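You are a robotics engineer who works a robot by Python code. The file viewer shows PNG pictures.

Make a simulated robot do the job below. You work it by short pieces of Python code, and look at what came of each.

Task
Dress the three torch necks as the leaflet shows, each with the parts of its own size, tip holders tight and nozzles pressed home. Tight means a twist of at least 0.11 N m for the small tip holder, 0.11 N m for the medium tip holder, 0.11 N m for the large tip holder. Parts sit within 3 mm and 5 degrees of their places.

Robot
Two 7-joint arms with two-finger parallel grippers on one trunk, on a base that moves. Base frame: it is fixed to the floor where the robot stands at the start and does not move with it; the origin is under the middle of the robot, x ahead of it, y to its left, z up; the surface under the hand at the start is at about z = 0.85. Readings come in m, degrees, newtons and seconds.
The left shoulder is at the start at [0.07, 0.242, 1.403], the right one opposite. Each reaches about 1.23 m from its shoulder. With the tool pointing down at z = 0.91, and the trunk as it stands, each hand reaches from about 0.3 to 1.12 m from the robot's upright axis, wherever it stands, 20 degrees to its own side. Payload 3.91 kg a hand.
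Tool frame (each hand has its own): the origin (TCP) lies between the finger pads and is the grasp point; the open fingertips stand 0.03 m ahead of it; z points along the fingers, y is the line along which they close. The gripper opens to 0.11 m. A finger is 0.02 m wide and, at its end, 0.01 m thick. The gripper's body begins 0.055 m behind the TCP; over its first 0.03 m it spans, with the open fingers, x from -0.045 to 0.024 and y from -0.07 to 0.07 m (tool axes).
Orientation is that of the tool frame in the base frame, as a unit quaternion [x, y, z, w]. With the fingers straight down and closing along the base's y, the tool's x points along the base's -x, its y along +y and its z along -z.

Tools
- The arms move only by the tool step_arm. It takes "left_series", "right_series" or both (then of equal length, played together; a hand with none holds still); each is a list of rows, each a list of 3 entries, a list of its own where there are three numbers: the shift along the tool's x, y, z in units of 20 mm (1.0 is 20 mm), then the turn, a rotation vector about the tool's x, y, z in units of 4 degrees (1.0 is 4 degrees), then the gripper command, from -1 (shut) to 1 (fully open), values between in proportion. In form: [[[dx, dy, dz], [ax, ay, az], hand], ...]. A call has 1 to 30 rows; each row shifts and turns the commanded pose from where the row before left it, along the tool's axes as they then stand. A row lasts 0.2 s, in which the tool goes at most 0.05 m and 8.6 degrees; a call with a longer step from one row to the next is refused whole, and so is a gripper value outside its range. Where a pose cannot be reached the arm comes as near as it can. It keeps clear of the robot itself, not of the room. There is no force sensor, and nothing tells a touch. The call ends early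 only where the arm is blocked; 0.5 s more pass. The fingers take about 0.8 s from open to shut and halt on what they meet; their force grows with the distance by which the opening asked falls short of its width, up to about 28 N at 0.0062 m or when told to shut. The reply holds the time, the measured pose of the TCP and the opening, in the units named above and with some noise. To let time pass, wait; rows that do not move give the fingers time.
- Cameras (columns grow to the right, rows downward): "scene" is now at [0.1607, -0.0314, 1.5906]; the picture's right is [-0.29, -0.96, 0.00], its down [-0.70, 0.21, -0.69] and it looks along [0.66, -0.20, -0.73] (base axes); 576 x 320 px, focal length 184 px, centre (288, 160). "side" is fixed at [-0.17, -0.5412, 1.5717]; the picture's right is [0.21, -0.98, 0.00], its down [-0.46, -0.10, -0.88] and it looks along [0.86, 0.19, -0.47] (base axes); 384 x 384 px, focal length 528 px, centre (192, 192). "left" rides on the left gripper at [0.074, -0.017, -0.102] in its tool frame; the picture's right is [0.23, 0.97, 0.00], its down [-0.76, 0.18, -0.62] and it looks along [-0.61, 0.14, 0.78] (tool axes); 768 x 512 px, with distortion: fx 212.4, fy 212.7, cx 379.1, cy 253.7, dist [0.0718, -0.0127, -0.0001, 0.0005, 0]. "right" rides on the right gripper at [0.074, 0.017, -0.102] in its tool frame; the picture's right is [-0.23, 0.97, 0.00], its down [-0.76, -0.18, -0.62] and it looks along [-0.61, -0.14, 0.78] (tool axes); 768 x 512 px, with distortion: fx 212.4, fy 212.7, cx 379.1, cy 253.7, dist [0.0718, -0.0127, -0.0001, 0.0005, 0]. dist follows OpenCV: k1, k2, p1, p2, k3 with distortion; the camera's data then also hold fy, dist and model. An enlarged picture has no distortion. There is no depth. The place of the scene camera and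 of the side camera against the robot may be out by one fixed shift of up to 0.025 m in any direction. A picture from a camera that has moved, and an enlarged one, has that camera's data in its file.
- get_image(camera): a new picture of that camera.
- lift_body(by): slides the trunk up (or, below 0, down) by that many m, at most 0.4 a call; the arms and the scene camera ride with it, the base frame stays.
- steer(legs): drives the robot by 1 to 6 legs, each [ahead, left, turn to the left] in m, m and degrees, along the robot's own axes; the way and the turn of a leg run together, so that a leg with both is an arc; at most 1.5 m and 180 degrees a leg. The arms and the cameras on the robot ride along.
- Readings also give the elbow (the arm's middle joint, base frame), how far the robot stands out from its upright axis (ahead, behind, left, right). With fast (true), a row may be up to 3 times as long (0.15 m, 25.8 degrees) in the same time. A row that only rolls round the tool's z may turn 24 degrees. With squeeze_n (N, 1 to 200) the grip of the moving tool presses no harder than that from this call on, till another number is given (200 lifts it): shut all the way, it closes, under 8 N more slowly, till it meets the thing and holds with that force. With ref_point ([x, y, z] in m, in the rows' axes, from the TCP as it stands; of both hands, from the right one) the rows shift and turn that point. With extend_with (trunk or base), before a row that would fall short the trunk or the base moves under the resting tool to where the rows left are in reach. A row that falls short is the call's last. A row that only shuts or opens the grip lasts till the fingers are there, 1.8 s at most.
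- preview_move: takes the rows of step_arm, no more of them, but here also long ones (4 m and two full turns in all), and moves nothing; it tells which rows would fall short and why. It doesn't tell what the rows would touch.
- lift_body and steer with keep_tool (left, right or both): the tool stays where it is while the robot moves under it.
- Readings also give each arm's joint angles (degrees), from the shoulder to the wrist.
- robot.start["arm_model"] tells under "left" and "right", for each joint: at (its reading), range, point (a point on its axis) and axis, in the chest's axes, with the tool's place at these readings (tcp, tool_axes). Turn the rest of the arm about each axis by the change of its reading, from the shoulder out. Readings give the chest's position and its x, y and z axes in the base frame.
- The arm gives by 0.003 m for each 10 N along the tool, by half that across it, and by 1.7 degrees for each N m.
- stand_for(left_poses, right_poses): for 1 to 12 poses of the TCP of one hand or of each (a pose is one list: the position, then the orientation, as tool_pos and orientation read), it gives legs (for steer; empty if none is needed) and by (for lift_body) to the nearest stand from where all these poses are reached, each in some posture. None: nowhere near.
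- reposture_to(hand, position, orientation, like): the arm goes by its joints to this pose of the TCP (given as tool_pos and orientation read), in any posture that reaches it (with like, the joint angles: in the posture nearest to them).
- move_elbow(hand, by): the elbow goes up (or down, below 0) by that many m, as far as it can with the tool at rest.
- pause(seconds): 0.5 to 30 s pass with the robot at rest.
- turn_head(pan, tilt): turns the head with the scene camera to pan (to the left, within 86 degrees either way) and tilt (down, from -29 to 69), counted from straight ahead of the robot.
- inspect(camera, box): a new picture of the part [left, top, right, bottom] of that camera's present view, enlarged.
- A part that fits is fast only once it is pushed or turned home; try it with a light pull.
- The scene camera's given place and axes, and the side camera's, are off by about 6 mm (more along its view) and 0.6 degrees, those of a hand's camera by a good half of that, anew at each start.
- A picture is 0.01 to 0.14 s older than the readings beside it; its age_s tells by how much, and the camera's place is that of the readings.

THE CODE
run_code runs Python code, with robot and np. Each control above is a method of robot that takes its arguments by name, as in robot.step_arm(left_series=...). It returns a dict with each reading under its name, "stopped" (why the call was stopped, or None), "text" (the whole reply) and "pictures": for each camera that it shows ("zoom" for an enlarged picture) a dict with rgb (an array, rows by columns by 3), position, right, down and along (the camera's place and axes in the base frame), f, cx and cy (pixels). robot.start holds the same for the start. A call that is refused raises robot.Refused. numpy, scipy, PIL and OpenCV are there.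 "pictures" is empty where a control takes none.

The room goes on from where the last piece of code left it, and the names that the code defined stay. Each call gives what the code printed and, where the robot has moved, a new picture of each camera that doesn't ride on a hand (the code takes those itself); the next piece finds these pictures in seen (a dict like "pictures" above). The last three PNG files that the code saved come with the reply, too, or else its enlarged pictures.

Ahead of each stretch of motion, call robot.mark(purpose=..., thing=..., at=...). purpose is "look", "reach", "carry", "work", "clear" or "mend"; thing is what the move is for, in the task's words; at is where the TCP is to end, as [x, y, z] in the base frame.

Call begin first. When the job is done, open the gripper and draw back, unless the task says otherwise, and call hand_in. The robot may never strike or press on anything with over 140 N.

Request:
begin()

```text
The code runs in /workdir/runs/start0.
clock: 0.0
left_tool_pos: [0.6255, 0.1309, 1.1757]
left_orientation: [0.0, 1.0, 0.001, -0.001]
left_gripper_width: 0.1101
left_joint angles: [62.3, 42.3, -61.6, 123.6, 77.1, -108.0, 74.1]
left_elbow: [0.4508, 0.5837, 1.2234]
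right_tool_pos: [0.6209, -0.4033, 1.2421]
right_orientation: [0.001, 1.0, 0.0, 0.0]
right_gripper_width: 0.11
right_joint angles: [-31.0, 123.2, 21.0, 122.9, -72.6, 63.5, -136.2]
right_elbow: [0.2561, -0.6899, 1.6489]
trunk travel left (down, up): [-0.848, 0.092]
robot x, y, heading: [0.0013, 0.0018, -0.2]
stands out: [0.689, 0.27, 0.674, 0.791]
chest position: [0.0114, -0.0021, 1.402]
chest axes: [[1.0, 0.0, -0.0082], [0.0, 1.0, 0.0014], [0.0082, -0.0014, 1.0]]
head pan, tilt: [-16.6, 46.0]
at 0 s; pictures: scene, side
```

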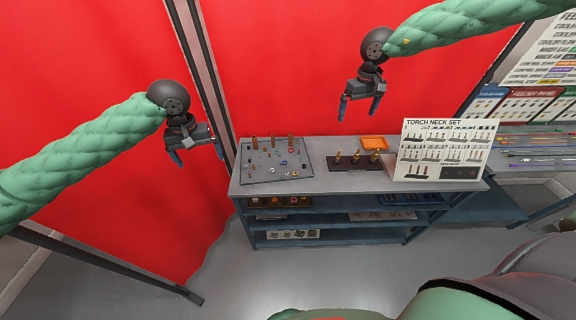

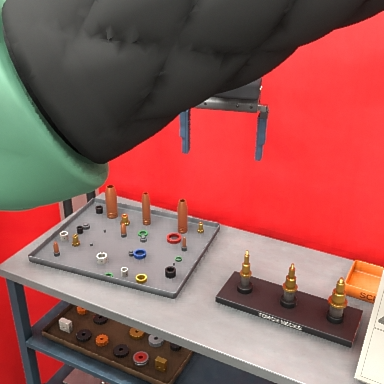

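```python
from PIL import Image
import cv2
def save(p,name,scale=1):
    im=Image.fromarray(np.array(p['rgb']).astype('uint8'))
    if scale!=1: im=im.resize((int(im.width*scale),int(im.height*scale)),Image.LANCZOS)
    im.save(name)
r=robot.inspect(camera='scene',box=[390,110,500,190]); print(r['text']); save(r['pictures']['zoom'],'a.png')
print({k:v for k,v in r['pictures']['zoom'].items() if k!='rgb'}, r['pictures']['zoom']['rgb'].shape)
r=robot.inspect(camera='side',box=[20,170,230,310]); save(r['pictures']['zoom'],'b.png')
r=robot.inspect(camera='side',box=[210,230,384,370]); save(r['pictures']['zoom'],'c.png')
print(robot.start.keys())
```

```text
4.00 times; it has an f, cx and cy of its own
{'position': array([ 0.1607, -0.0314,  1.5906]), 'right': array([-0.2858, -0.9583,  0.001 ]), 'down': array([-0.6955,  0.2068, -0.6881]), 'along': array([ 0.6592, -0.1973, -0.7256]), 'f': 736.6, 'cx': -340.0, 'cy': 200.0, 'age_s': 0.02} (320, 576, 3)
dict_keys(['stopped', 'text', 'clock', 'left_tool_pos', 'left_orientation', 'left_gripper_width', 'left_joint angles', 'left_elbow', 'right_tool_pos', 'right_orientation', 'right_gripper_width', 'right_joint angles', 'right_elbow', 'trunk travel left (down, up)', 'robot x, y, heading', 'stands out', 'chest position', 'chest axes', 'head pan, tilt', 'pictures', 'arm_model'])
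at 0 s; pictures: a.png, b.png, c.png
```

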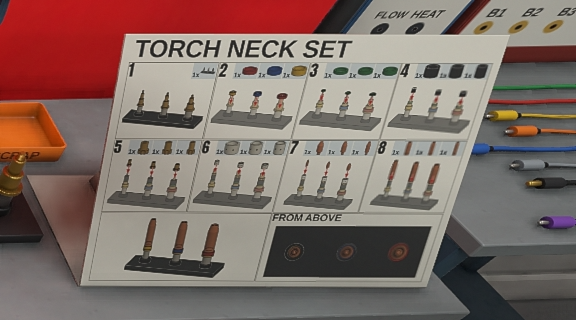

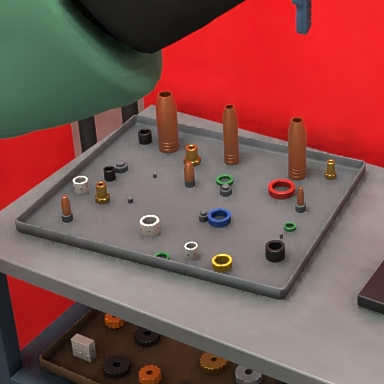

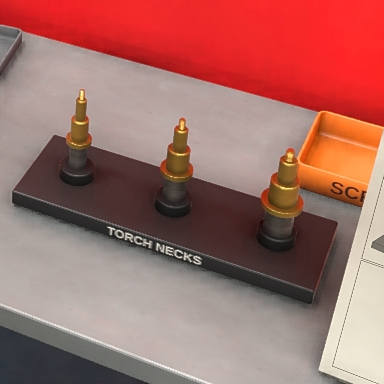

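```python
def insp(cam,box,name,scale=1):
    r=robot.inspect(camera=cam,box=box); p=r['pictures']['zoom']; save(p,name,scale); return p
ims=[]
for i,b in enumerate([[398,122,450,152],[445,122,500,152],[394,142,446,166],[440,142,492,166],[394,160,446,186],[440,160,492,186]]):
    p=robot.inspect(camera='scene',box=b)['pictures']['zoom']; ims.append(p['rgb']); print(p['f'])
for k in range(3):
    im=np.hstack(ims[2*k:2*k+2]); Image.fromarray(im).resize((1728,480),Image.LANCZOS).save(f'l{k}.png')
print(robot.start['arm_model'])
```

```text
1964.2
1928.5
2039.7
2039.7
2039.7
2039.7
{'left': {'at': [62.27, 42.33, -61.61, 123.59, 77.06, -108.0, 74.06], 'range': [[-66.0, 170.0], [-23.0, 147.0], [-147.0, 147.0], [2.0, 144.0], [-164.0, 164.0], [-115.0, 115.0], [-172.0, 172.0]], 'point': [[0.0585, 0.1579, 0.001], [0.0585, 0.2445, 0.0009], [0.1651, 0.3537, -0.0542], [0.4415, 0.5843, -0.1771], [0.5181, 0.4457, -0.1342], [0.6051, 0.1355, -0.0274], [0.606, 0.1354, -0.0824]], 'axis': [[0.0, -1.0, 0.0014], [0.458, 0.0013, 0.889], [-0.6572, -0.6729, 0.3396], [-0.1183, -0.3528, -0.9282], [-0.2564, 0.9139, -0.3147], [-0.9614, -0.2747, -0.0143], [-0.0154, 0.0018, 0.9999]], 'slides': [False, False, False, False, False, False, False], 'tcp': [0.6081, 0.1352, -0.2173], 'tool_axes': [[-0.9999, 0.0, -0.0154], [0.0001, 1.0, -0.0018], [0.0154, -0.0018, -0.9999]]}, 'right': {'at': [-30.96, 123.16, 21.04, 122.91, -72.62, 63.49, -136.19], 'range': [[-66.0, 170.0], [-23.0, 147.0], [-147.0, 147.0], [2.0, 144.0], [-164.0, 164.0], [-115.0, 115.0], [-172.0, 172.0]], 'point': [[0.0585, -0.1538, 0.0015], [0.0585, -0.2405, 0.0016], [0.1035, -0.3762, 0.0782], [0.2441, -0.6856, 0.2492], [0.3762, -0.6088, 0.1898], [0.5977, -0.3986, 0.0414], [0.5986, -0.3987, -0.0136]], 'axis': [[0.0, -1.0, 0.0014], [-0.8617,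 0.0007, 0.5074], [0.2775, -0.8365, 0.4726], [0.087, 0.5117, 0.8547], [0.6525, 0.619, -0.437], [-0.6924, 0.7214, -0.0119], [0.0157, -0.0014, -0.9999]], 'slides': [False, False, False, False, False, False, False], 'tcp': [0.6007, -0.3989, -0.1486], 'tool_axes': [[-0.9999, -0.0004, -0.0157], [-0.0003, 1.0, -0.0014], [0.0157, -0.0014, -0.9999]]}}
at 0 s; pictures: l0.png, l1.png, l2.png
```

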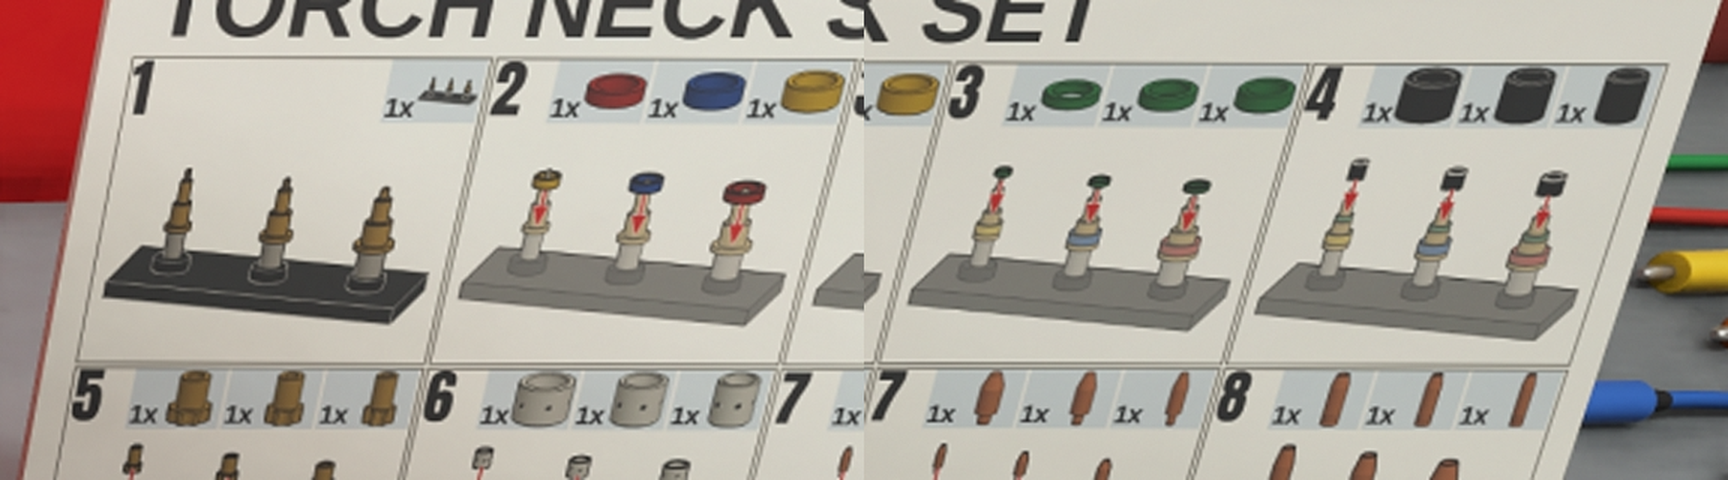

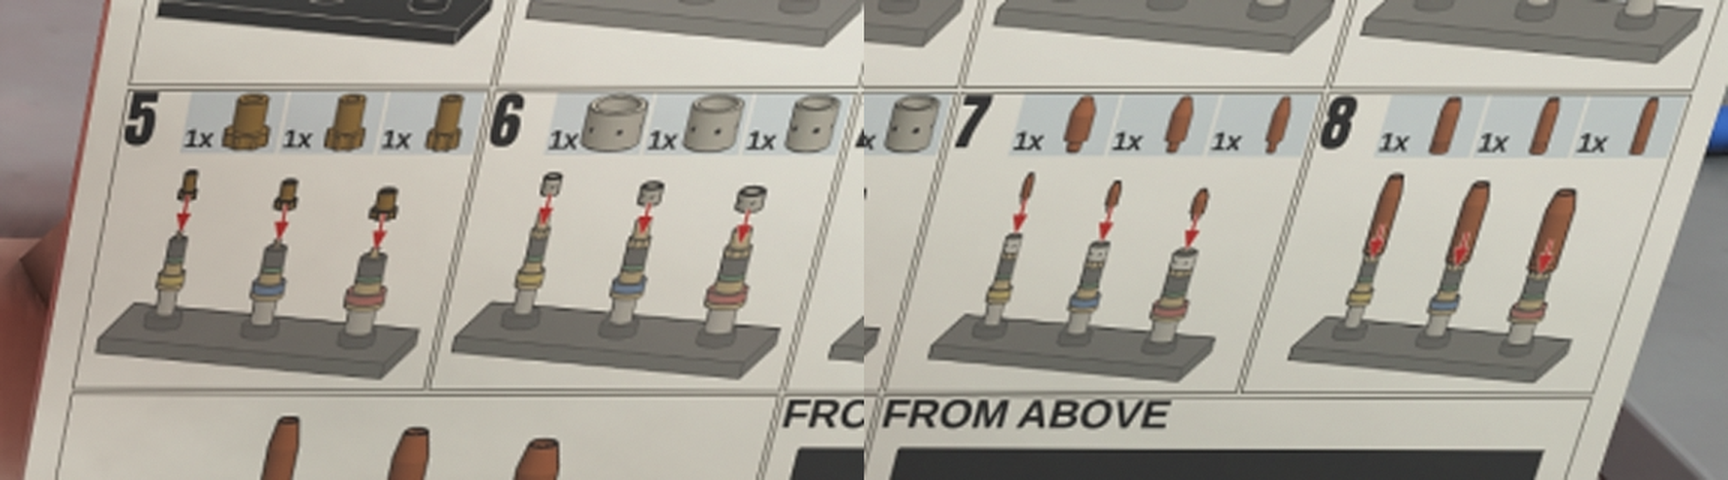

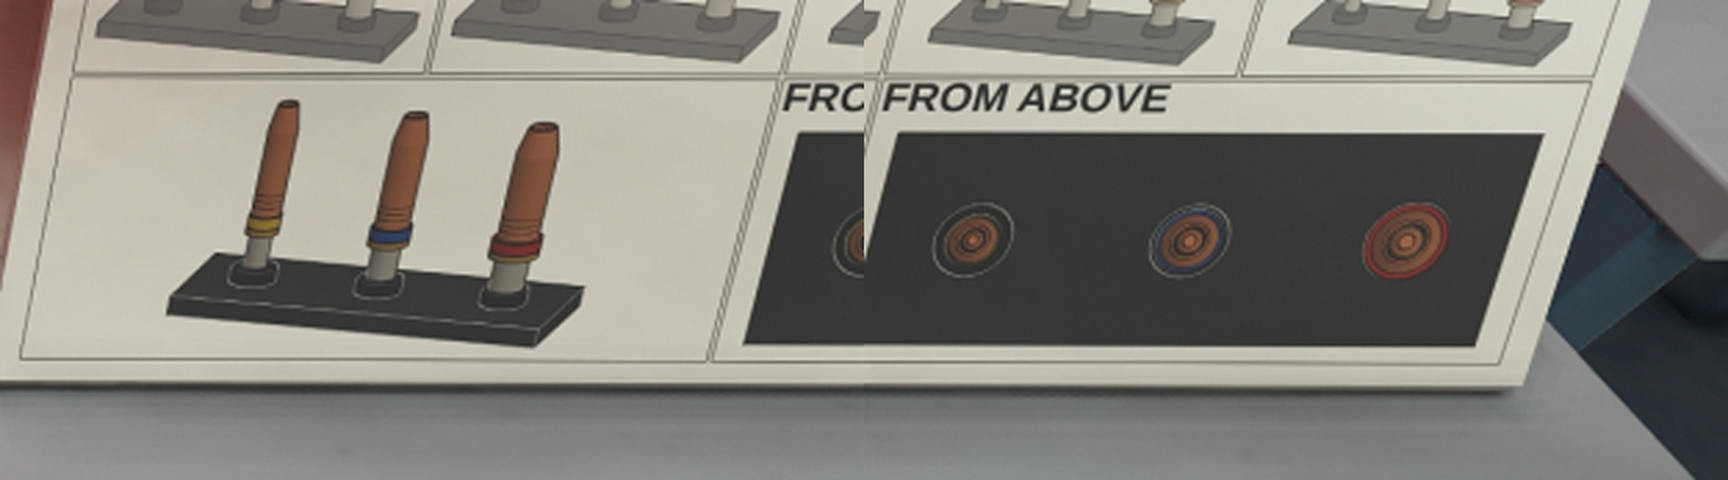

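```python
def mosaic(cam,boxes,ncol,name):
    ps=[robot.inspect(camera=cam,box=b)['pictures']['zoom'] for b in boxes]
    rows=[np.hstack([p['rgb'] for p in ps[i:i+ncol]]) for i in range(0,len(ps),ncol)]
    Image.fromarray(np.vstack(rows)).save(name); return ps
boxes=[[25+64*i,175+64*j,25+64*(i+1),175+64*(j+1)] for j in range(2) for i in range(3)]
PS=mosaic('side',boxes,3,'a.png')
print([(p['f'],p['cx'],p['cy']) for p in PS])
pl=robot.get_image(camera='left')['pictures']['left']; save(pl,'b.png',1.5)
pr=robot.get_image(camera='right')['pictures']['right']; save(pr,'c.png',1.5)
print({k:v for k,v in pl.items() if k!='rgb'})
```

```text
[(3165.1, 1002.0, 102.0), (3165.1, 618.0, 102.0), (3165.1, 234.0, 102.0), (3165.1, 1002.0, -282.0), (3165.1, 618.0, -282.0), (3165.1, 234.0, -282.0)]
{'position': array([0.5521, 0.1138, 1.2767]), 'right': array([-0.2284,  0.9736,  0.0011]), 'down': array([0.7621, 0.1781, 0.6224]), 'along': array([ 0.6058,  0.1429, -0.7826]), 'f': 212.4, 'cx': 379.1, 'cy': 253.7, 'fy': 212.7, 'dist': array([ 0.0718, -0.0127, -0.0001,  0.0005,  0.    ]), 'model': 'radial', 'age_s': 0.034}
at 0 s; pictures: a.png, b.png, c.png
```

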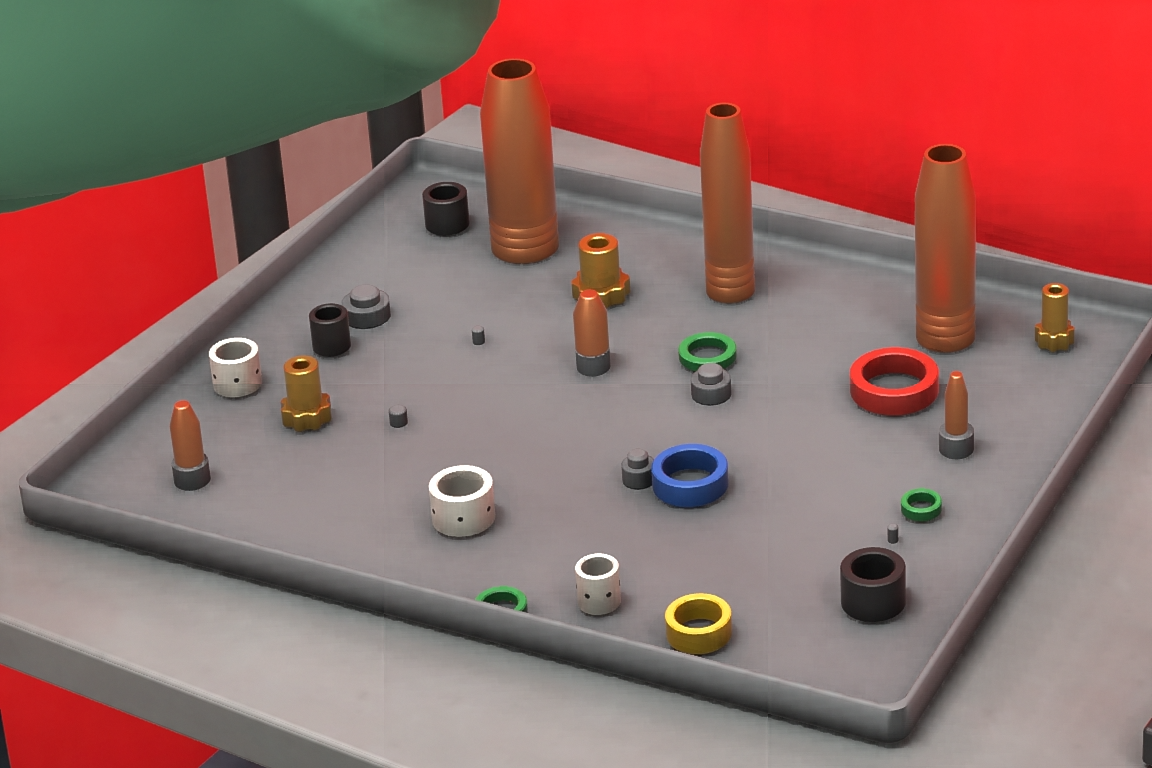

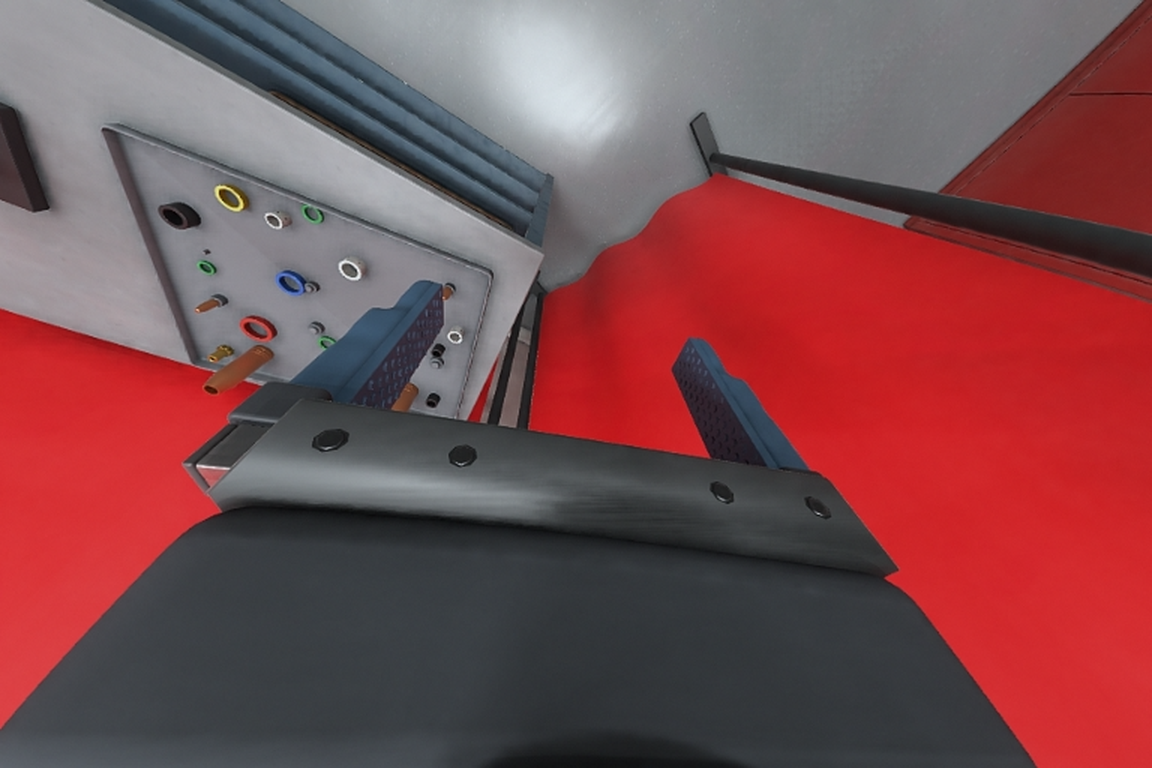

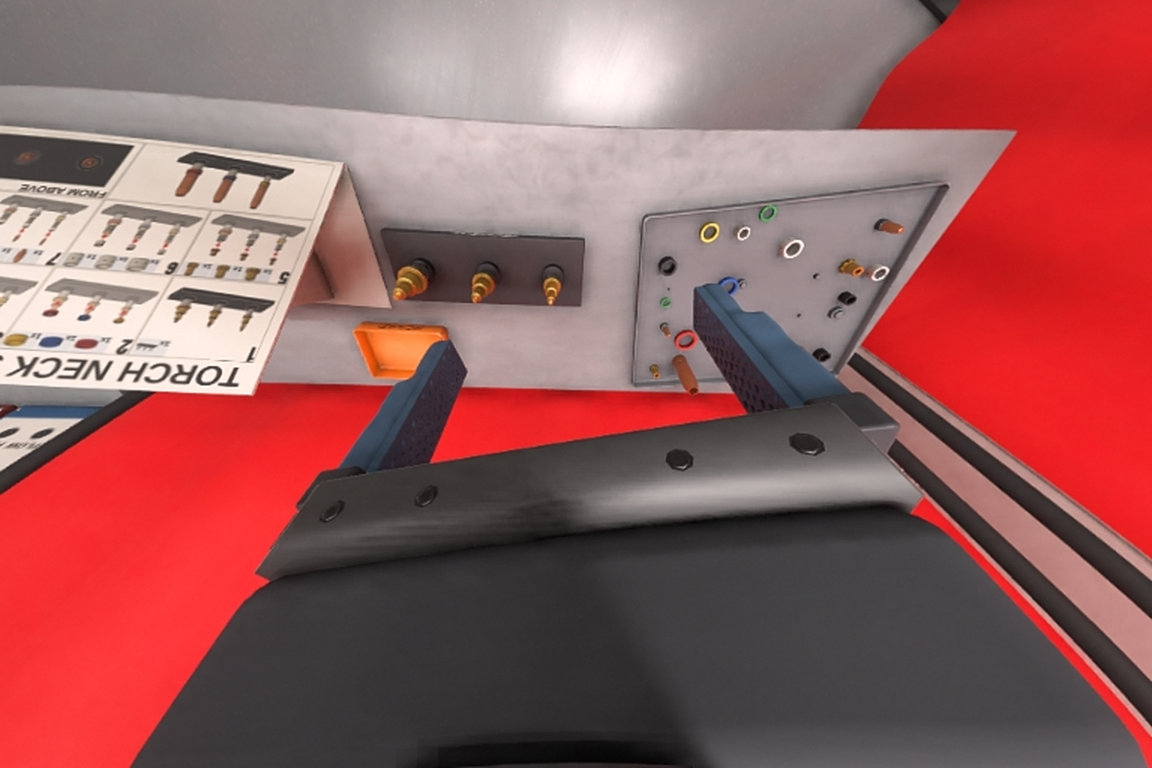

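```python
def Z(cam,box):
    return robot.inspect(camera=cam,box=[float(b) for b in box])['pictures']['zoom']
V0={}
V0['R_tray']=Z('right',[415,110,640,270]); save(V0['R_tray'],'a.png',1.5)
V0['L_tray']=Z('left',[60,75,340,285]); save(V0['L_tray'],'b.png',1.5)
V0['R_neck']=Z('right',[250,130,400,230]); save(V0['R_neck'],'c.png',1.5)
for k,p in V0.items(): print(k,{a:b for a,b in p.items() if a!='rgb'},p['rgb'].shape)
```

```text
R_tray {'position': array([ 0.5476, -0.3857,  1.3442]), 'right': array([0.2275, 0.9738, 0.001 ]), 'down': array([ 0.7618, -0.1786,  0.6227]), 'along': array([ 0.6066, -0.1409, -0.7824]), 'f': 699.4, 'cx': -73.3, 'cy': 458.5, 'age_s': 0.031} (512, 768, 3)
L_tray {'position': array([0.5521, 0.1138, 1.2767]), 'right': array([-0.2284,  0.9736,  0.0011]), 'down': array([0.7621, 0.1781, 0.6224]), 'along': array([ 0.6058,  0.1429, -0.7826]), 'f': 537.6, 'cx': 802.3, 'cy': 433.0, 'age_s': 0.034} (512, 768, 3)
R_neck {'position': array([ 0.5476, -0.3857,  1.3442]), 'right': array([0.2275, 0.9738, 0.001 ]), 'down': array([ 0.7618, -0.1786,  0.6227]), 'along': array([ 0.6066, -0.1409, -0.7824]), 'f': 1110.0, 'cx': 659.0, 'cy': 631.8, 'age_s': 0.031} (512, 768, 3)
at 0 s; pictures: a.png, b.png, c.png
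```

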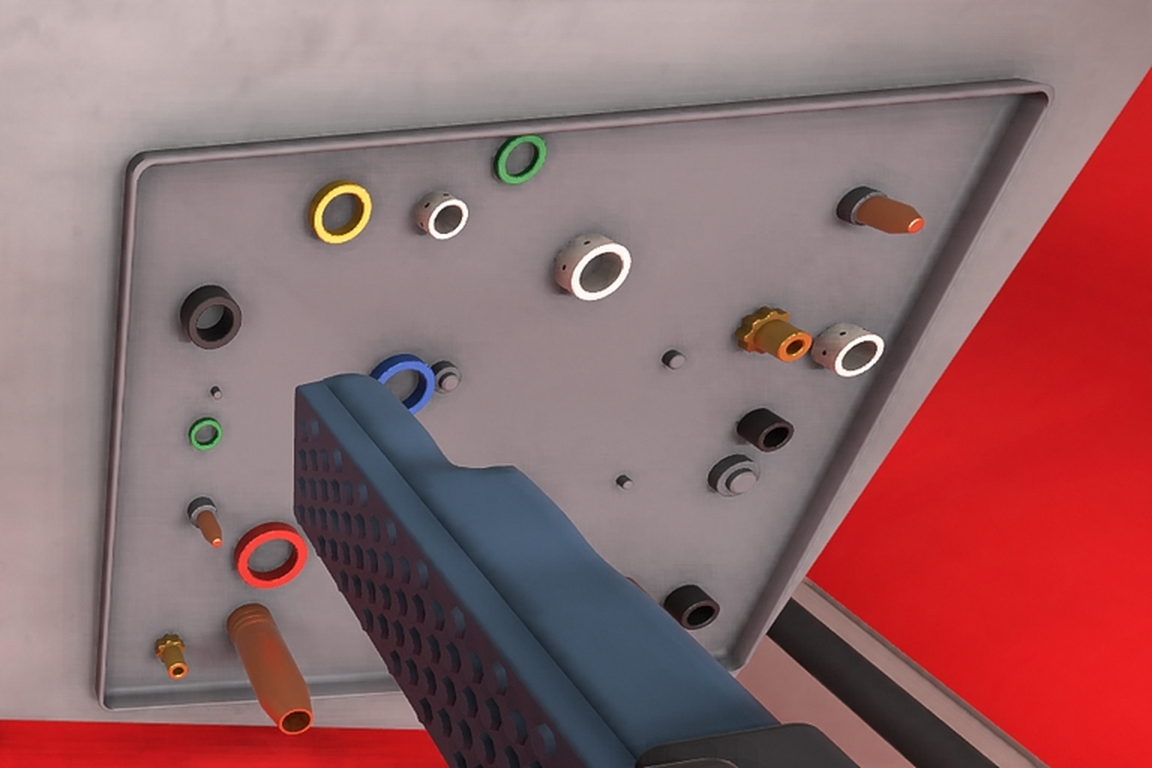

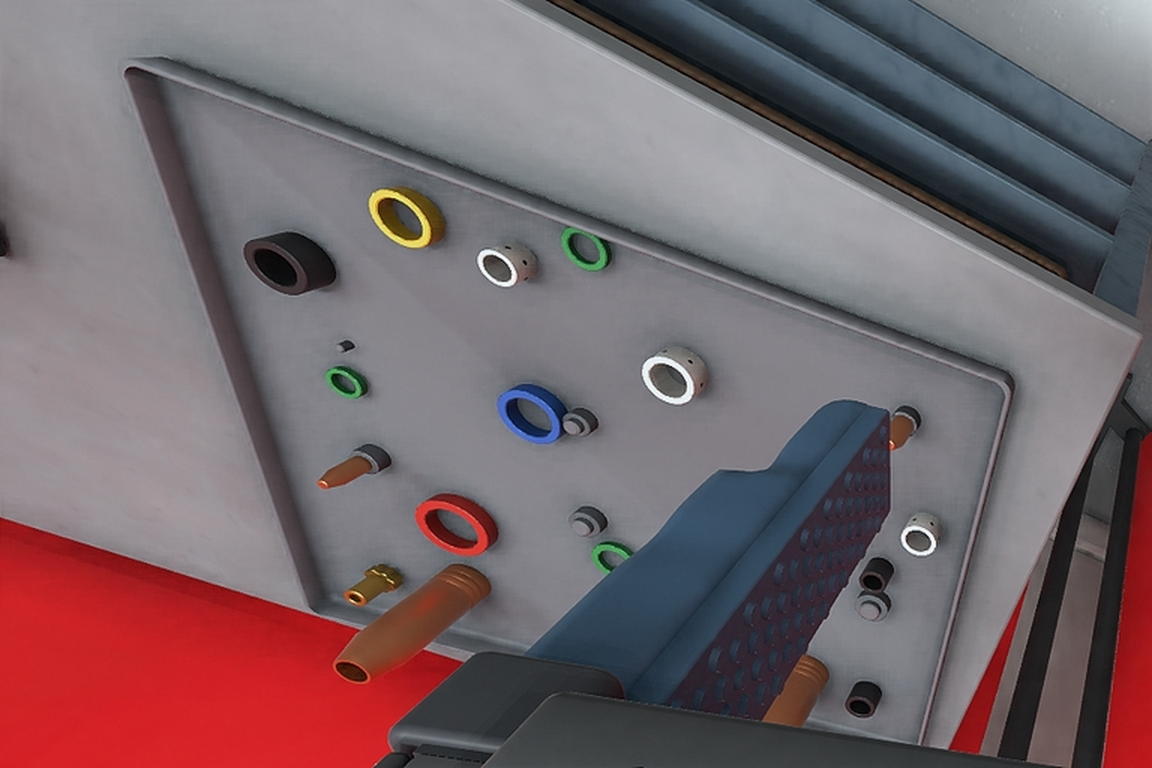

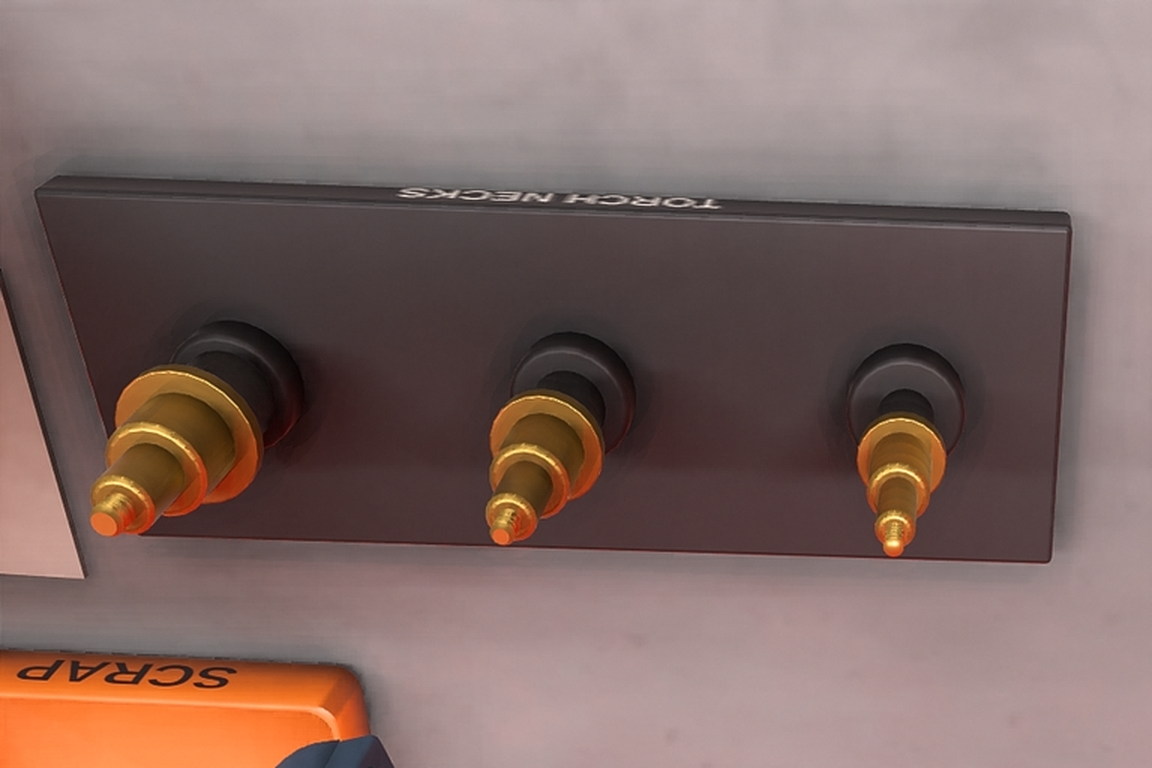

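```python
V0['S_tray']=Z('scene',[232,130,322,190]); save(V0['S_tray'],'a.png',2)
V0['S_neck']=Z('scene',[315,135,405,185]); save(V0['S_neck'],'b.png',2)
V0['D_n']=[Z('side',[215,245,279,309]),Z('side',[259,255,323,319]),Z('side',[305,268,369,332])]
Image.fromarray(np.hstack([p['rgb'] for p in V0['D_n']])).resize((1728,576),Image.LANCZOS).save('c.png')
for k in ['S_tray','S_neck']: print(k,{a:b for a,b in V0[k].items() if a!='rgb'})
print([(p['f'],p['cx'],p['cy']) for p in V0['D_n']], {a:b for a,b in V0['D_n'][0].items() if a!='rgb'})
```

```text
S_tray {'position': array([ 0.1607, -0.0314,  1.5906]), 'right': array([-0.2858, -0.9583,  0.001 ]), 'down': array([-0.6955,  0.2068, -0.6881]), 'along': array([ 0.6592, -0.1973, -0.7256]), 'f': 982.1, 'cx': 346.7, 'cy': 160.0, 'age_s': 0.02}
S_neck {'position': array([ 0.1607, -0.0314,  1.5906]), 'right': array([-0.2858, -0.9583,  0.001 ]), 'down': array([-0.6955,  0.2068, -0.6881]), 'along': array([ 0.6592, -0.1973, -0.7256]), 'f': 1178.5, 'cx': -172.8, 'cy': 160.0, 'age_s': 0.02}
[(3165.1, -138.0, -318.0), (3165.1, -402.0, -378.0), (3165.1, -678.0, -456.0)] {'position': array([-0.17  , -0.5412,  1.5717]), 'right': array([ 0.2142, -0.9768,  0.    ]), 'down': array([-0.4632, -0.1016, -0.8804]), 'along': array([ 0.86  ,  0.1886, -0.4742]), 'f': 3165.1, 'cx': -138.0, 'cy': -318.0, 'age_s': 0.05}
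at 0 s; pictures: a.png, b.png, c.png
```

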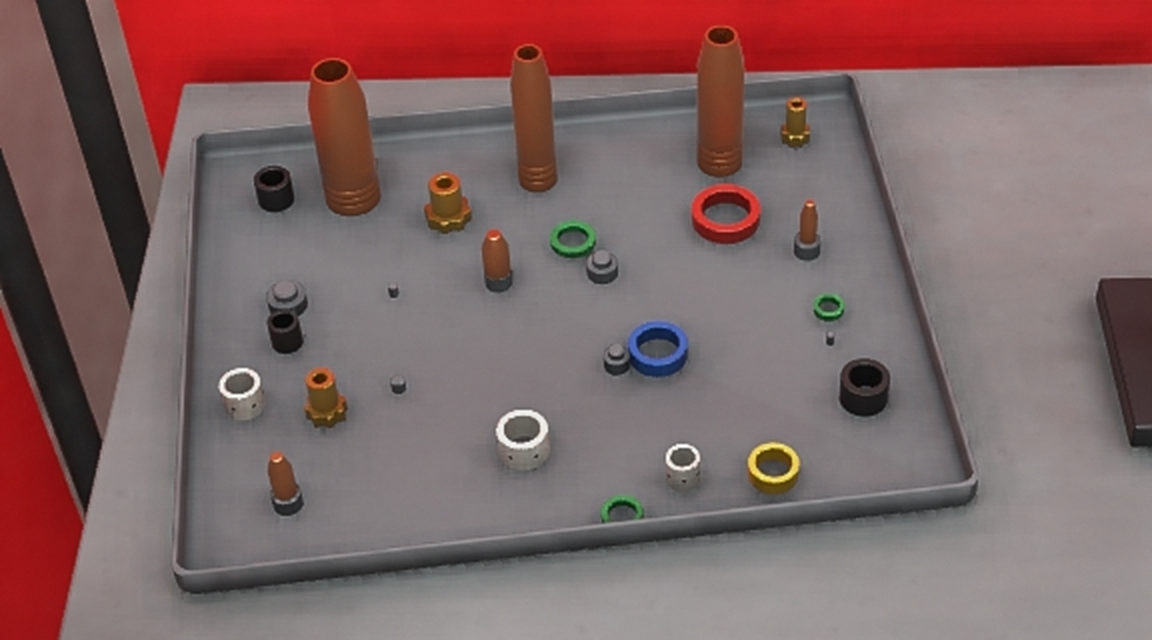

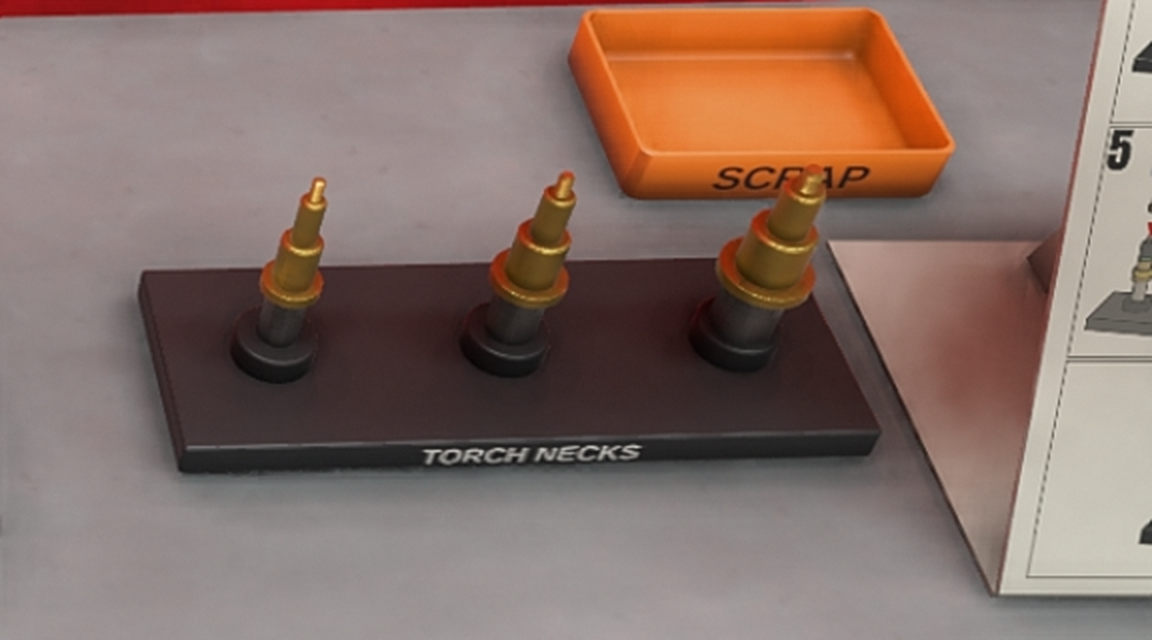

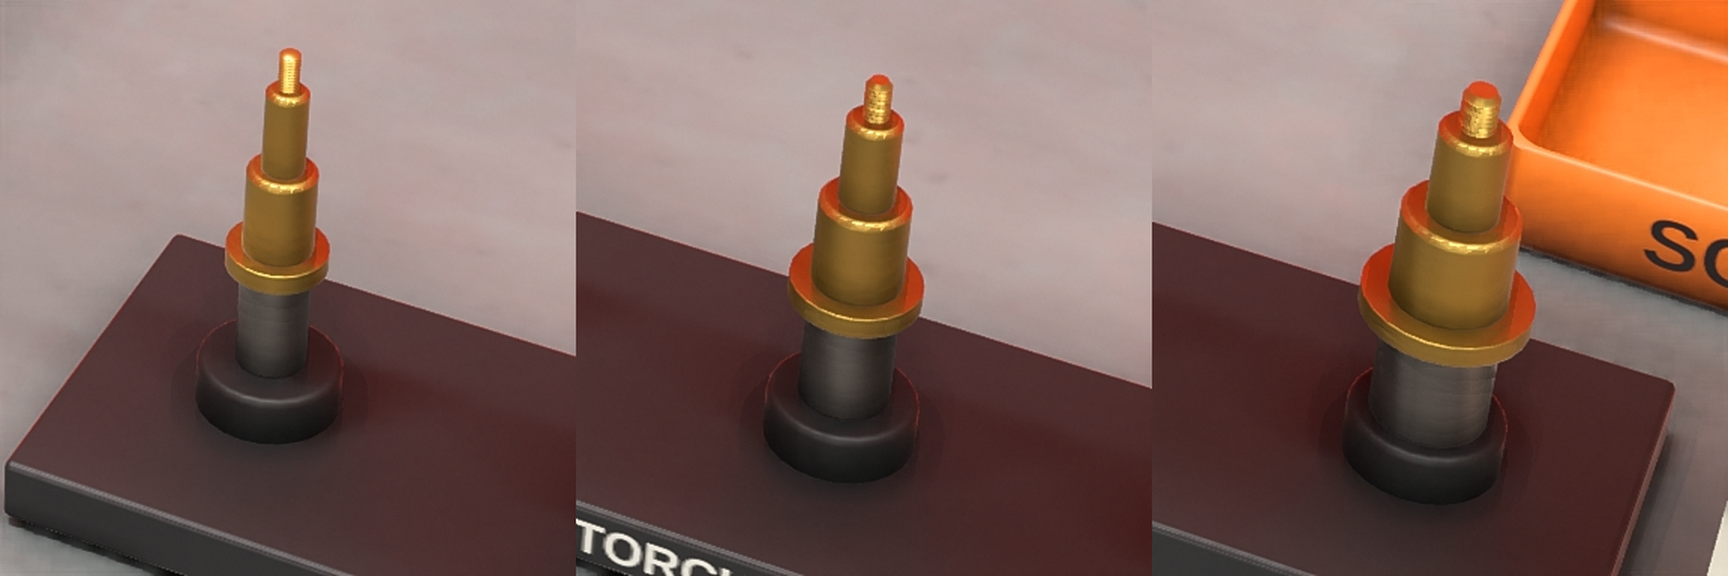

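```python
from scipy.spatial.transform import Rotation as Rot
from scipy.optimize import least_squares
def camR(p): 
    M=np.array([p['right'],p['down'],p['along']]).T
    u,s,vt=np.linalg.svd(M); return u@vt
obs=[]
def add(camname,p,scale,d):
    for k,(u,v) in d.items(): obs.append((camname,p,k,np.array([u,v])/scale))
add('side',PS[0],1,dict(colS=(698,609),colM=(690,461),colL=(894,368),grM=(501,599),grL=(707,347),grS=(921,500),blL=(873,565),blM=(444,192),blS=(329,313),hoL=(598,242),hoM=(301,363),hoS=(1055,289),whL=(461,483),whM=(234,351),whS=(597,566),tiL=(588,293),tiM=(182,404),tiS=(956,374),noL=(512,68),noS=(723,110),noM=(945,153),pegL=(364,292),pegM=(710,369),pegS=(637,455),pinL=(398,409),pinM=(478,330),pinS=(893,527)))
add('scene',V0['S_tray'],2,dict(colS=(773,461),colM=(658,342),colL=(726,206),grM=(622,510),grL=(572,237),grS=(828,304),blL=(865,375),blM=(272,176),blS=(283,320),hoL=(443,181),hoM=(320,377),hoS=(796,103),whL=(522,428),whM=(239,381),whS=(682,456),tiL=(493,234),tiM=(277,456),tiS=(810,203),noL=(330,70),noS=(528,52),noM=(721,35),pegL=(285,289),pegM=(602,257),pegS=(616,350),pinL=(398,381),pinM=(393,288),pinS=(830,335)))
add('right',V0['R_tray'],1.5,dict(colS=(341,212),colL=(272,557),grM=(521,159),grS=(205,434),blL=(211,323),blM=(699,613),blS=(774,436),hoM=(794,346),hoS=(178,671),whL=(601,271),whM=(859,355),whS=(448,218),tiM=(916,225),tiS=(217,543),noM=(295,720),pegL=(742,482),pegS=(449,381),pinL=(676,361),pinM=(627,484),pinS=(216,395)))
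add('left',V0['L_tray'],1.5,dict(colS=(400,218),colM=(528,416),colL=(452,527),grM=(584,249),grS=(345,383),blL=(274,267),blM=(861,705),blS=(874,580),hoS=(355,597),whL=(668,380),whM=(918,539),whS=(497,267),tiS=(322,484),noM=(351,671),pegL=(870,611),pegM=(582,525),pegS=(573,425),pinS=(342,347)))
add('right',V0['R_neck'],1.5,dict(nL=(104,523),nM=(502,537),nS=(893,549)))
add('scene',V0['S_neck'],2,dict(nL=(814,171),nM=(566,176),nS=(319,181)))
add('side',V0['D_n'][0],1.5,dict(nS=(290,52)));add('side',V0['D_n'][1],1.5,dict(nM=(879-576,80)));add('side',V0['D_n'][2],1.5,dict(nL=(1481-1152,90)))
names=sorted({o[2] for o in obs}); cams=['left','right','scene','side']
def ray(p,uv,R=None):
    R=camR(p) if R is None else R
    d=R@np.array([(uv[0]-p['cx'])/p['f'],(uv[1]-p['cy'])/p['f'],1]); return d/np.linalg.norm(d)
def tri(rs):
    A=np.zeros((3,3));b=np.zeros(3)
    for o,d in rs:
        M=np.eye(3)-np.outer(d,d);A+=M;b+=M@o
    return np.linalg.solve(A,b)
X0=np.array([tri([(o[1]['position'],ray(o[1],o[3])) for o in obs if o[2]==n]) for n in names])
def res(x):
    c=x[:24].reshape(4,6); sh=x[24:27]; X=x[27:].reshape(-1,3); r=[]
    for cn,p,k,uv in obs:
        i=cams.index(cn); R=Rot.from_rotvec(c[i,3:]).as_matrix()@camR(p); t=p['position']+c[i,:3]+(sh if i>1 else 0)
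        q=R.T@(X[names.index(k)]-t); r+=list((np.array([p['cx'],p['cy']])+p['f']*q[:2]/q[2]-uv)/0.8)
    for i in range(4):
        s=(0.003,0.005) if i<2 else (0.007,0.01)
        r+=list(c[i,:3]/s[0])+list(c[i,3:]/s[1])
    r+=list(sh/0.015)
    return np.array(r)
sol=least_squares(res,np.r_[np.zeros(27),X0.ravel()],x_scale=0.001)
np.set_printoptions(precision=4,suppress=True,linewidth=150)
print(np.sqrt(np.mean(sol.fun**2)), np.abs(sol.fun).max()); print(sol.x[:24].reshape(4,6),sol.x[24:27])
P0={n:sol.x[27:].reshape(-1,3)[i] for i,n in enumerate(names)}
for n in names: print(n,P0[n])
C0=sol.x[:27].copy()
```

```text
0.48609141385835586 1.7690857725989417
[[ 0.0017 -0.0003 -0.0009  0.006   0.0013  0.0008]
 [-0.0017 -0.0002  0.001  -0.0009 -0.0029  0.003 ]
 [ 0.0027  0.     -0.0048  0.0004  0.0071 -0.0005]
 [-0.0028  0.0029  0.0045 -0.0094 -0.0023  0.0021]] [-0.0007  0.0132 -0.0015]
blL [ 0.7428 -0.2807  0.8703]
blM [ 0.9668 -0.0252  0.8693]
blS [ 0.8614 -0.0153  0.8687]
colL [ 0.8814 -0.253   0.8642]
colM [ 0.799  -0.1918  0.8643]
colS [ 0.71   -0.2229  0.8639]
grL [ 0.8898 -0.1705  0.8573]
grM [ 0.7067 -0.1479  0.8582]
grS [ 0.8041 -0.2836  0.8575]
hoL [ 0.928  -0.1109  0.878 ]
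hoM [ 0.8092 -0.0267  0.8787]
hoS [ 0.9334 -0.3094  0.8796]
nL [ 0.6653 -0.633   0.9658]
nM [ 0.6907 -0.541   0.9649]
nS [ 0.7152 -0.4488  0.9648]
noL [ 0.959  -0.0647  0.9405]
noM [ 0.9269 -0.2637  0.9422]
noS [ 0.9429 -0.1642  0.9411]
pegL [ 0.8889 -0.0192  0.8631]
pegM [ 0.8638 -0.18    0.8641]
pegS [ 0.7992 -0.1703  0.8637]
pinL [ 0.8161 -0.0633  0.8578]
pinM [ 0.8807 -0.0728  0.857 ]
pinS [ 0.784  -0.2775  0.8577]
tiL [ 0.8721 -0.1262  0.888 ]
tiM [0.7597 0.0003 0.8872]
tiS [ 0.8477 -0.2872  0.8886]
whL [ 0.7582 -0.1133  0.8696]
whM [0.8256 0.0109 0.8689]
whS [ 0.7198 -0.1812  0.8697]
at 0 s; pictures: none, as the robot has not moved
```

```python
rs=[robot.get_image(camera='right') for i in range(6)]
print(rs[0].keys()); print(rs[0]['text'])
for r in rs: print(r['pictures']['right']['position'], r['pictures']['right']['along'], r.get('right_tool_pos'))
V0['S_all']=Z('scene',[150,60,510,260]); save(V0['S_all'],'a.png',2.5)
V0['R_leaf']=Z('right',[0,60,330,280]); save(V0['R_leaf'],'b.png',1.5)
V0['L_post']=Z('left',[230,60,530,300]); save(V0['L_post'],'c.png',1.5)
```

```text
dict_keys(['stopped', 'text', 'taken', 'pictures'])
taken
[ 0.5476 -0.3857  1.3442] [ 0.6066 -0.1409 -0.7824] None
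[ 0.5476 -0.3857  1.3442] [ 0.6066 -0.1409 -0.7824] None
[ 0.5476 -0.3857  1.3442] [ 0.6066 -0.1409 -0.7824] None
[ 0.5476 -0.3857  1.3442] [ 0.6066 -0.1409 -0.7824] None
[ 0.5476 -0.3857  1.3442] [ 0.6066 -0.1409 -0.7824] None
[ 0.5476 -0.3857  1.3442] [ 0.6066 -0.1409 -0.7824] None
at 0 s; pictures: a.png, b.png, c.png
```

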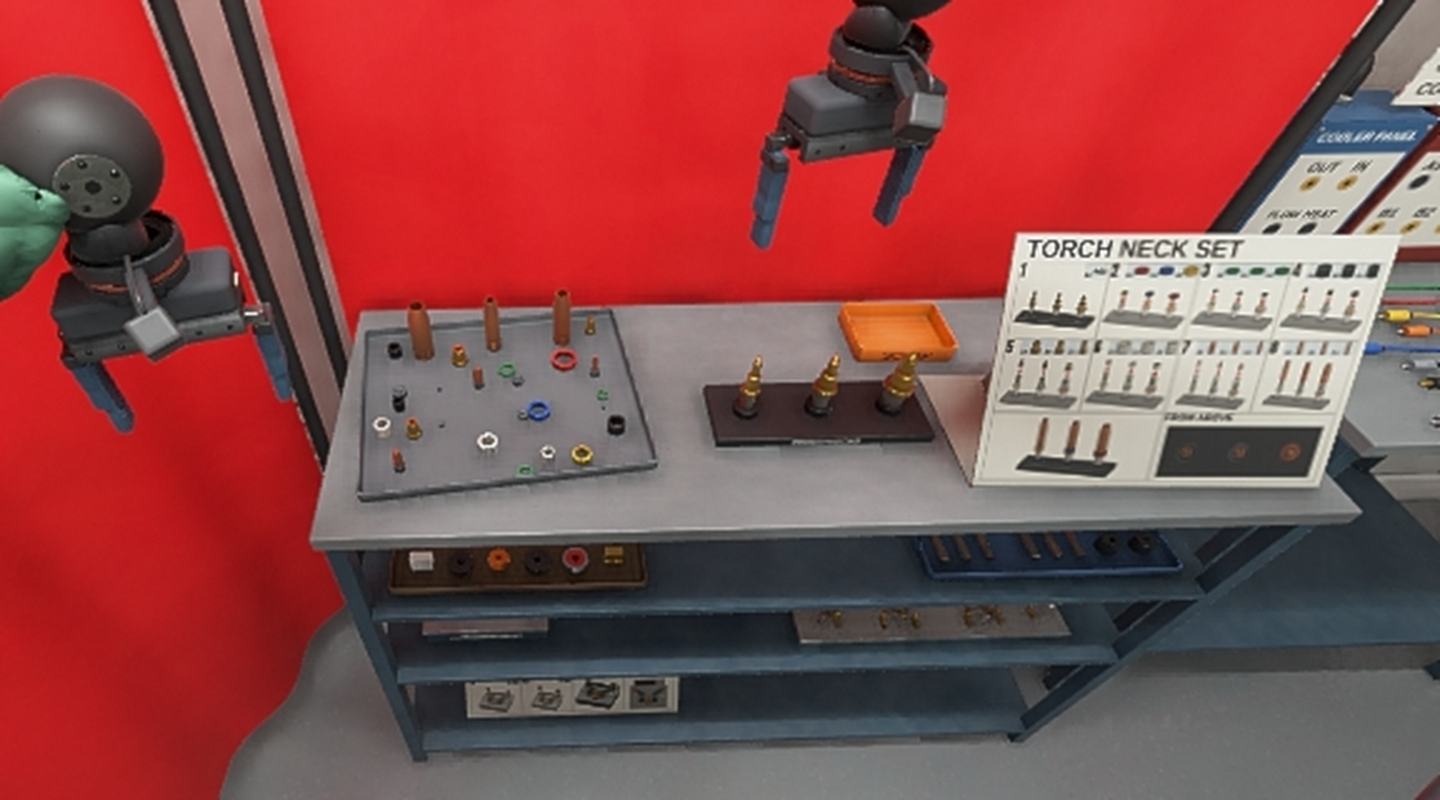

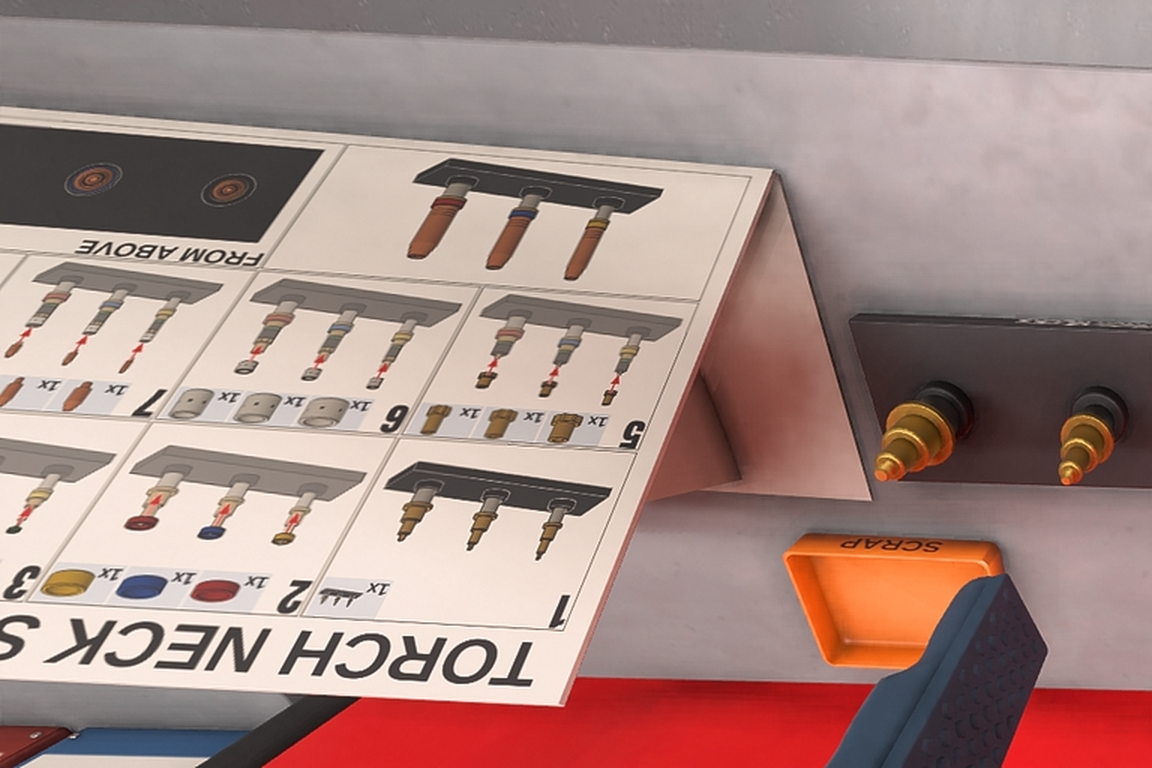

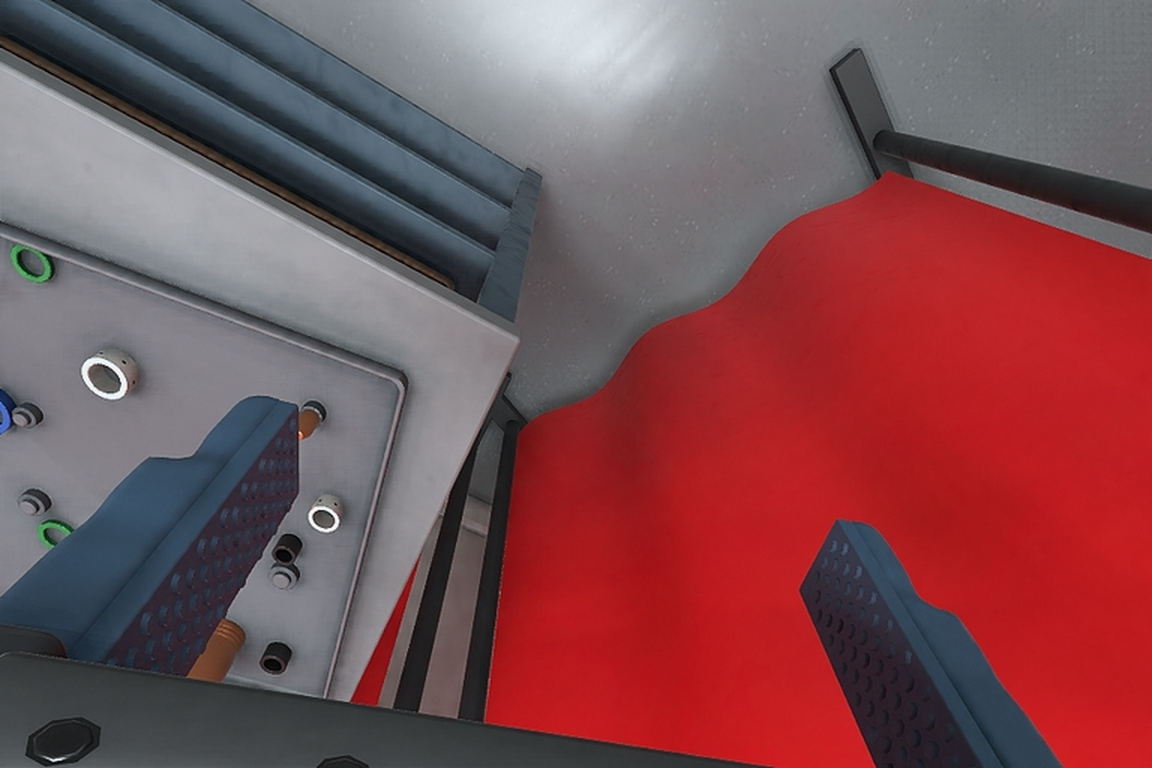

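```python
def corr(cn,p):
    i=cams.index(cn); c=C0[:24].reshape(4,6); sh=C0[24:27]
    return Rot.from_rotvec(c[i,3:]).as_matrix()@camR(p), p['position']+c[i,:3]+(sh if i>1 else 0)
def cray(cn,p,uv,s=1):
    R,t=corr(cn,p); return t,ray(p,np.array(uv)/s,R)
def onz(r,z): o,d=r; return o+d*(z-o[2])/d[2]
print('leaf TL',tri([cray('scene',V0['S_all'],(1017,233),2.5),cray('right',V0['R_leaf'],(563,704),1.5)]))
print('leaf BL',tri([cray('scene',V0['S_all'],(975,484),2.5),cray('right',V0['R_leaf'],(773,169),1.5)]))
print('leaf base back',tri([cray('scene',V0['S_neck'],(828,241),2),cray('right',V0['R_leaf'],(871,500),1.5)]))
print('leaf BR',onz(cray('scene',V0['S_all'],(1321,487),2.5),0.85))
for n,uv in dict(FL=(310,541),FR=(1360,511),BL=(359,310),Bm=(1000,298)).items(): print('table',n,onz(cray('scene',V0['S_all'],uv,2.5),0.85))
print('tray FR',tri([cray('scene',V0['S_tray'],(972,479),2),cray('side',PS[0],(900,706)),cray('right',V0['R_tray'],(133,158),1.5),cray('left',V0['L_tray'],(128,68),1.5)]))
print('tray FL',tri([cray('scene',V0['S_tray'],(179,570),2),cray('side',PS[0],(25,481)),cray('right',V0['R_tray'],(1049,90),1.5),cray('left',V0['L_tray'],(1010,378),1.5)]))
print('tray BR',tri([cray('scene',V0['S_tray'],(850,76),2),cray('right',V0['R_tray'],(98,705),1.5),cray('left',V0['L_tray'],(311,610),1.5)]))
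print('tray BL',tri([cray('scene',V0['S_tray'],(197,136),2),cray('side',PS[0],(412,140))]))
for n,uv in dict(post1=(880,141),post2=(513,425)).items(): print(n,onz(cray('left',V0['L_post'],uv,1.5),0.01))
# vertical posts: intersect bearing lines
def bear(r): o,d=r; return o[:2],d[:2]/np.linalg.norm(d[:2])
def isect(a,b):
    t=np.linalg.solve(np.array([a[1],-b[1]]).T,b[0]-a[0]); return a[0]+a[1]*t[0]
print('postB',isect(bear(cray('scene',V0['S_all'],(255,100),2.5)),bear(cray('left',V0['L_post'],(420,650),1.5))))
print('postA',isect(bear(cray('scene',V0['S_all'],(192,100),2.5)),bear(cray('left',V0['L_post'],(480,650),1.5))))
pr0=robot.get_image(camera='right')['pictures']['right']
def undist(p,uv):
    K=np.array([[p['f'],0,p['cx']],[0,p['fy'],p['cy']],[0,0,1]]); n=cv2.undistortPoints(np.array([[uv]],float),K,np.array(p['dist']))[0,0]
    return np.array([n[0]*p['f']+p['cx'],n[1]*p['f']+p['cy']])
print('postC',isect(bear(cray('scene',V0['S_all'],(1310,110),2.5)),bear(cray('right',V0['R_leaf'],(280,730),1.5))))
```

```text
leaf TL [ 0.6742 -0.705   1.1194]
leaf BL [ 0.5305 -0.6649  0.8609]
leaf base back [ 0.7152 -0.722   0.8549]
leaf BR [ 0.4101 -1.084   0.85  ]
table FL [0.6857 0.1158 0.85  ]
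table FR [ 0.3699 -1.0945  0.85  ]
table BL [1.0863 0.0141 0.85  ]
table Bm [ 0.8306 -0.9547  0.85  ]
tray FR [ 0.6708 -0.3084  0.8657]
tray FL [0.7238 0.0523 0.8655]
tray BR [ 0.9626 -0.3534  0.8654]
tray BL [1.0152 0.0094 0.8657]
post1 [0.5478 0.5927 0.01  ]
post2 [1.1133 0.1372 0.01  ]
postB [1.0752 0.0724]
postA [1.0412 0.1338]
postC [ 0.7609 -1.2099]
at 0 s; pictures: none, as the robot has not moved
```

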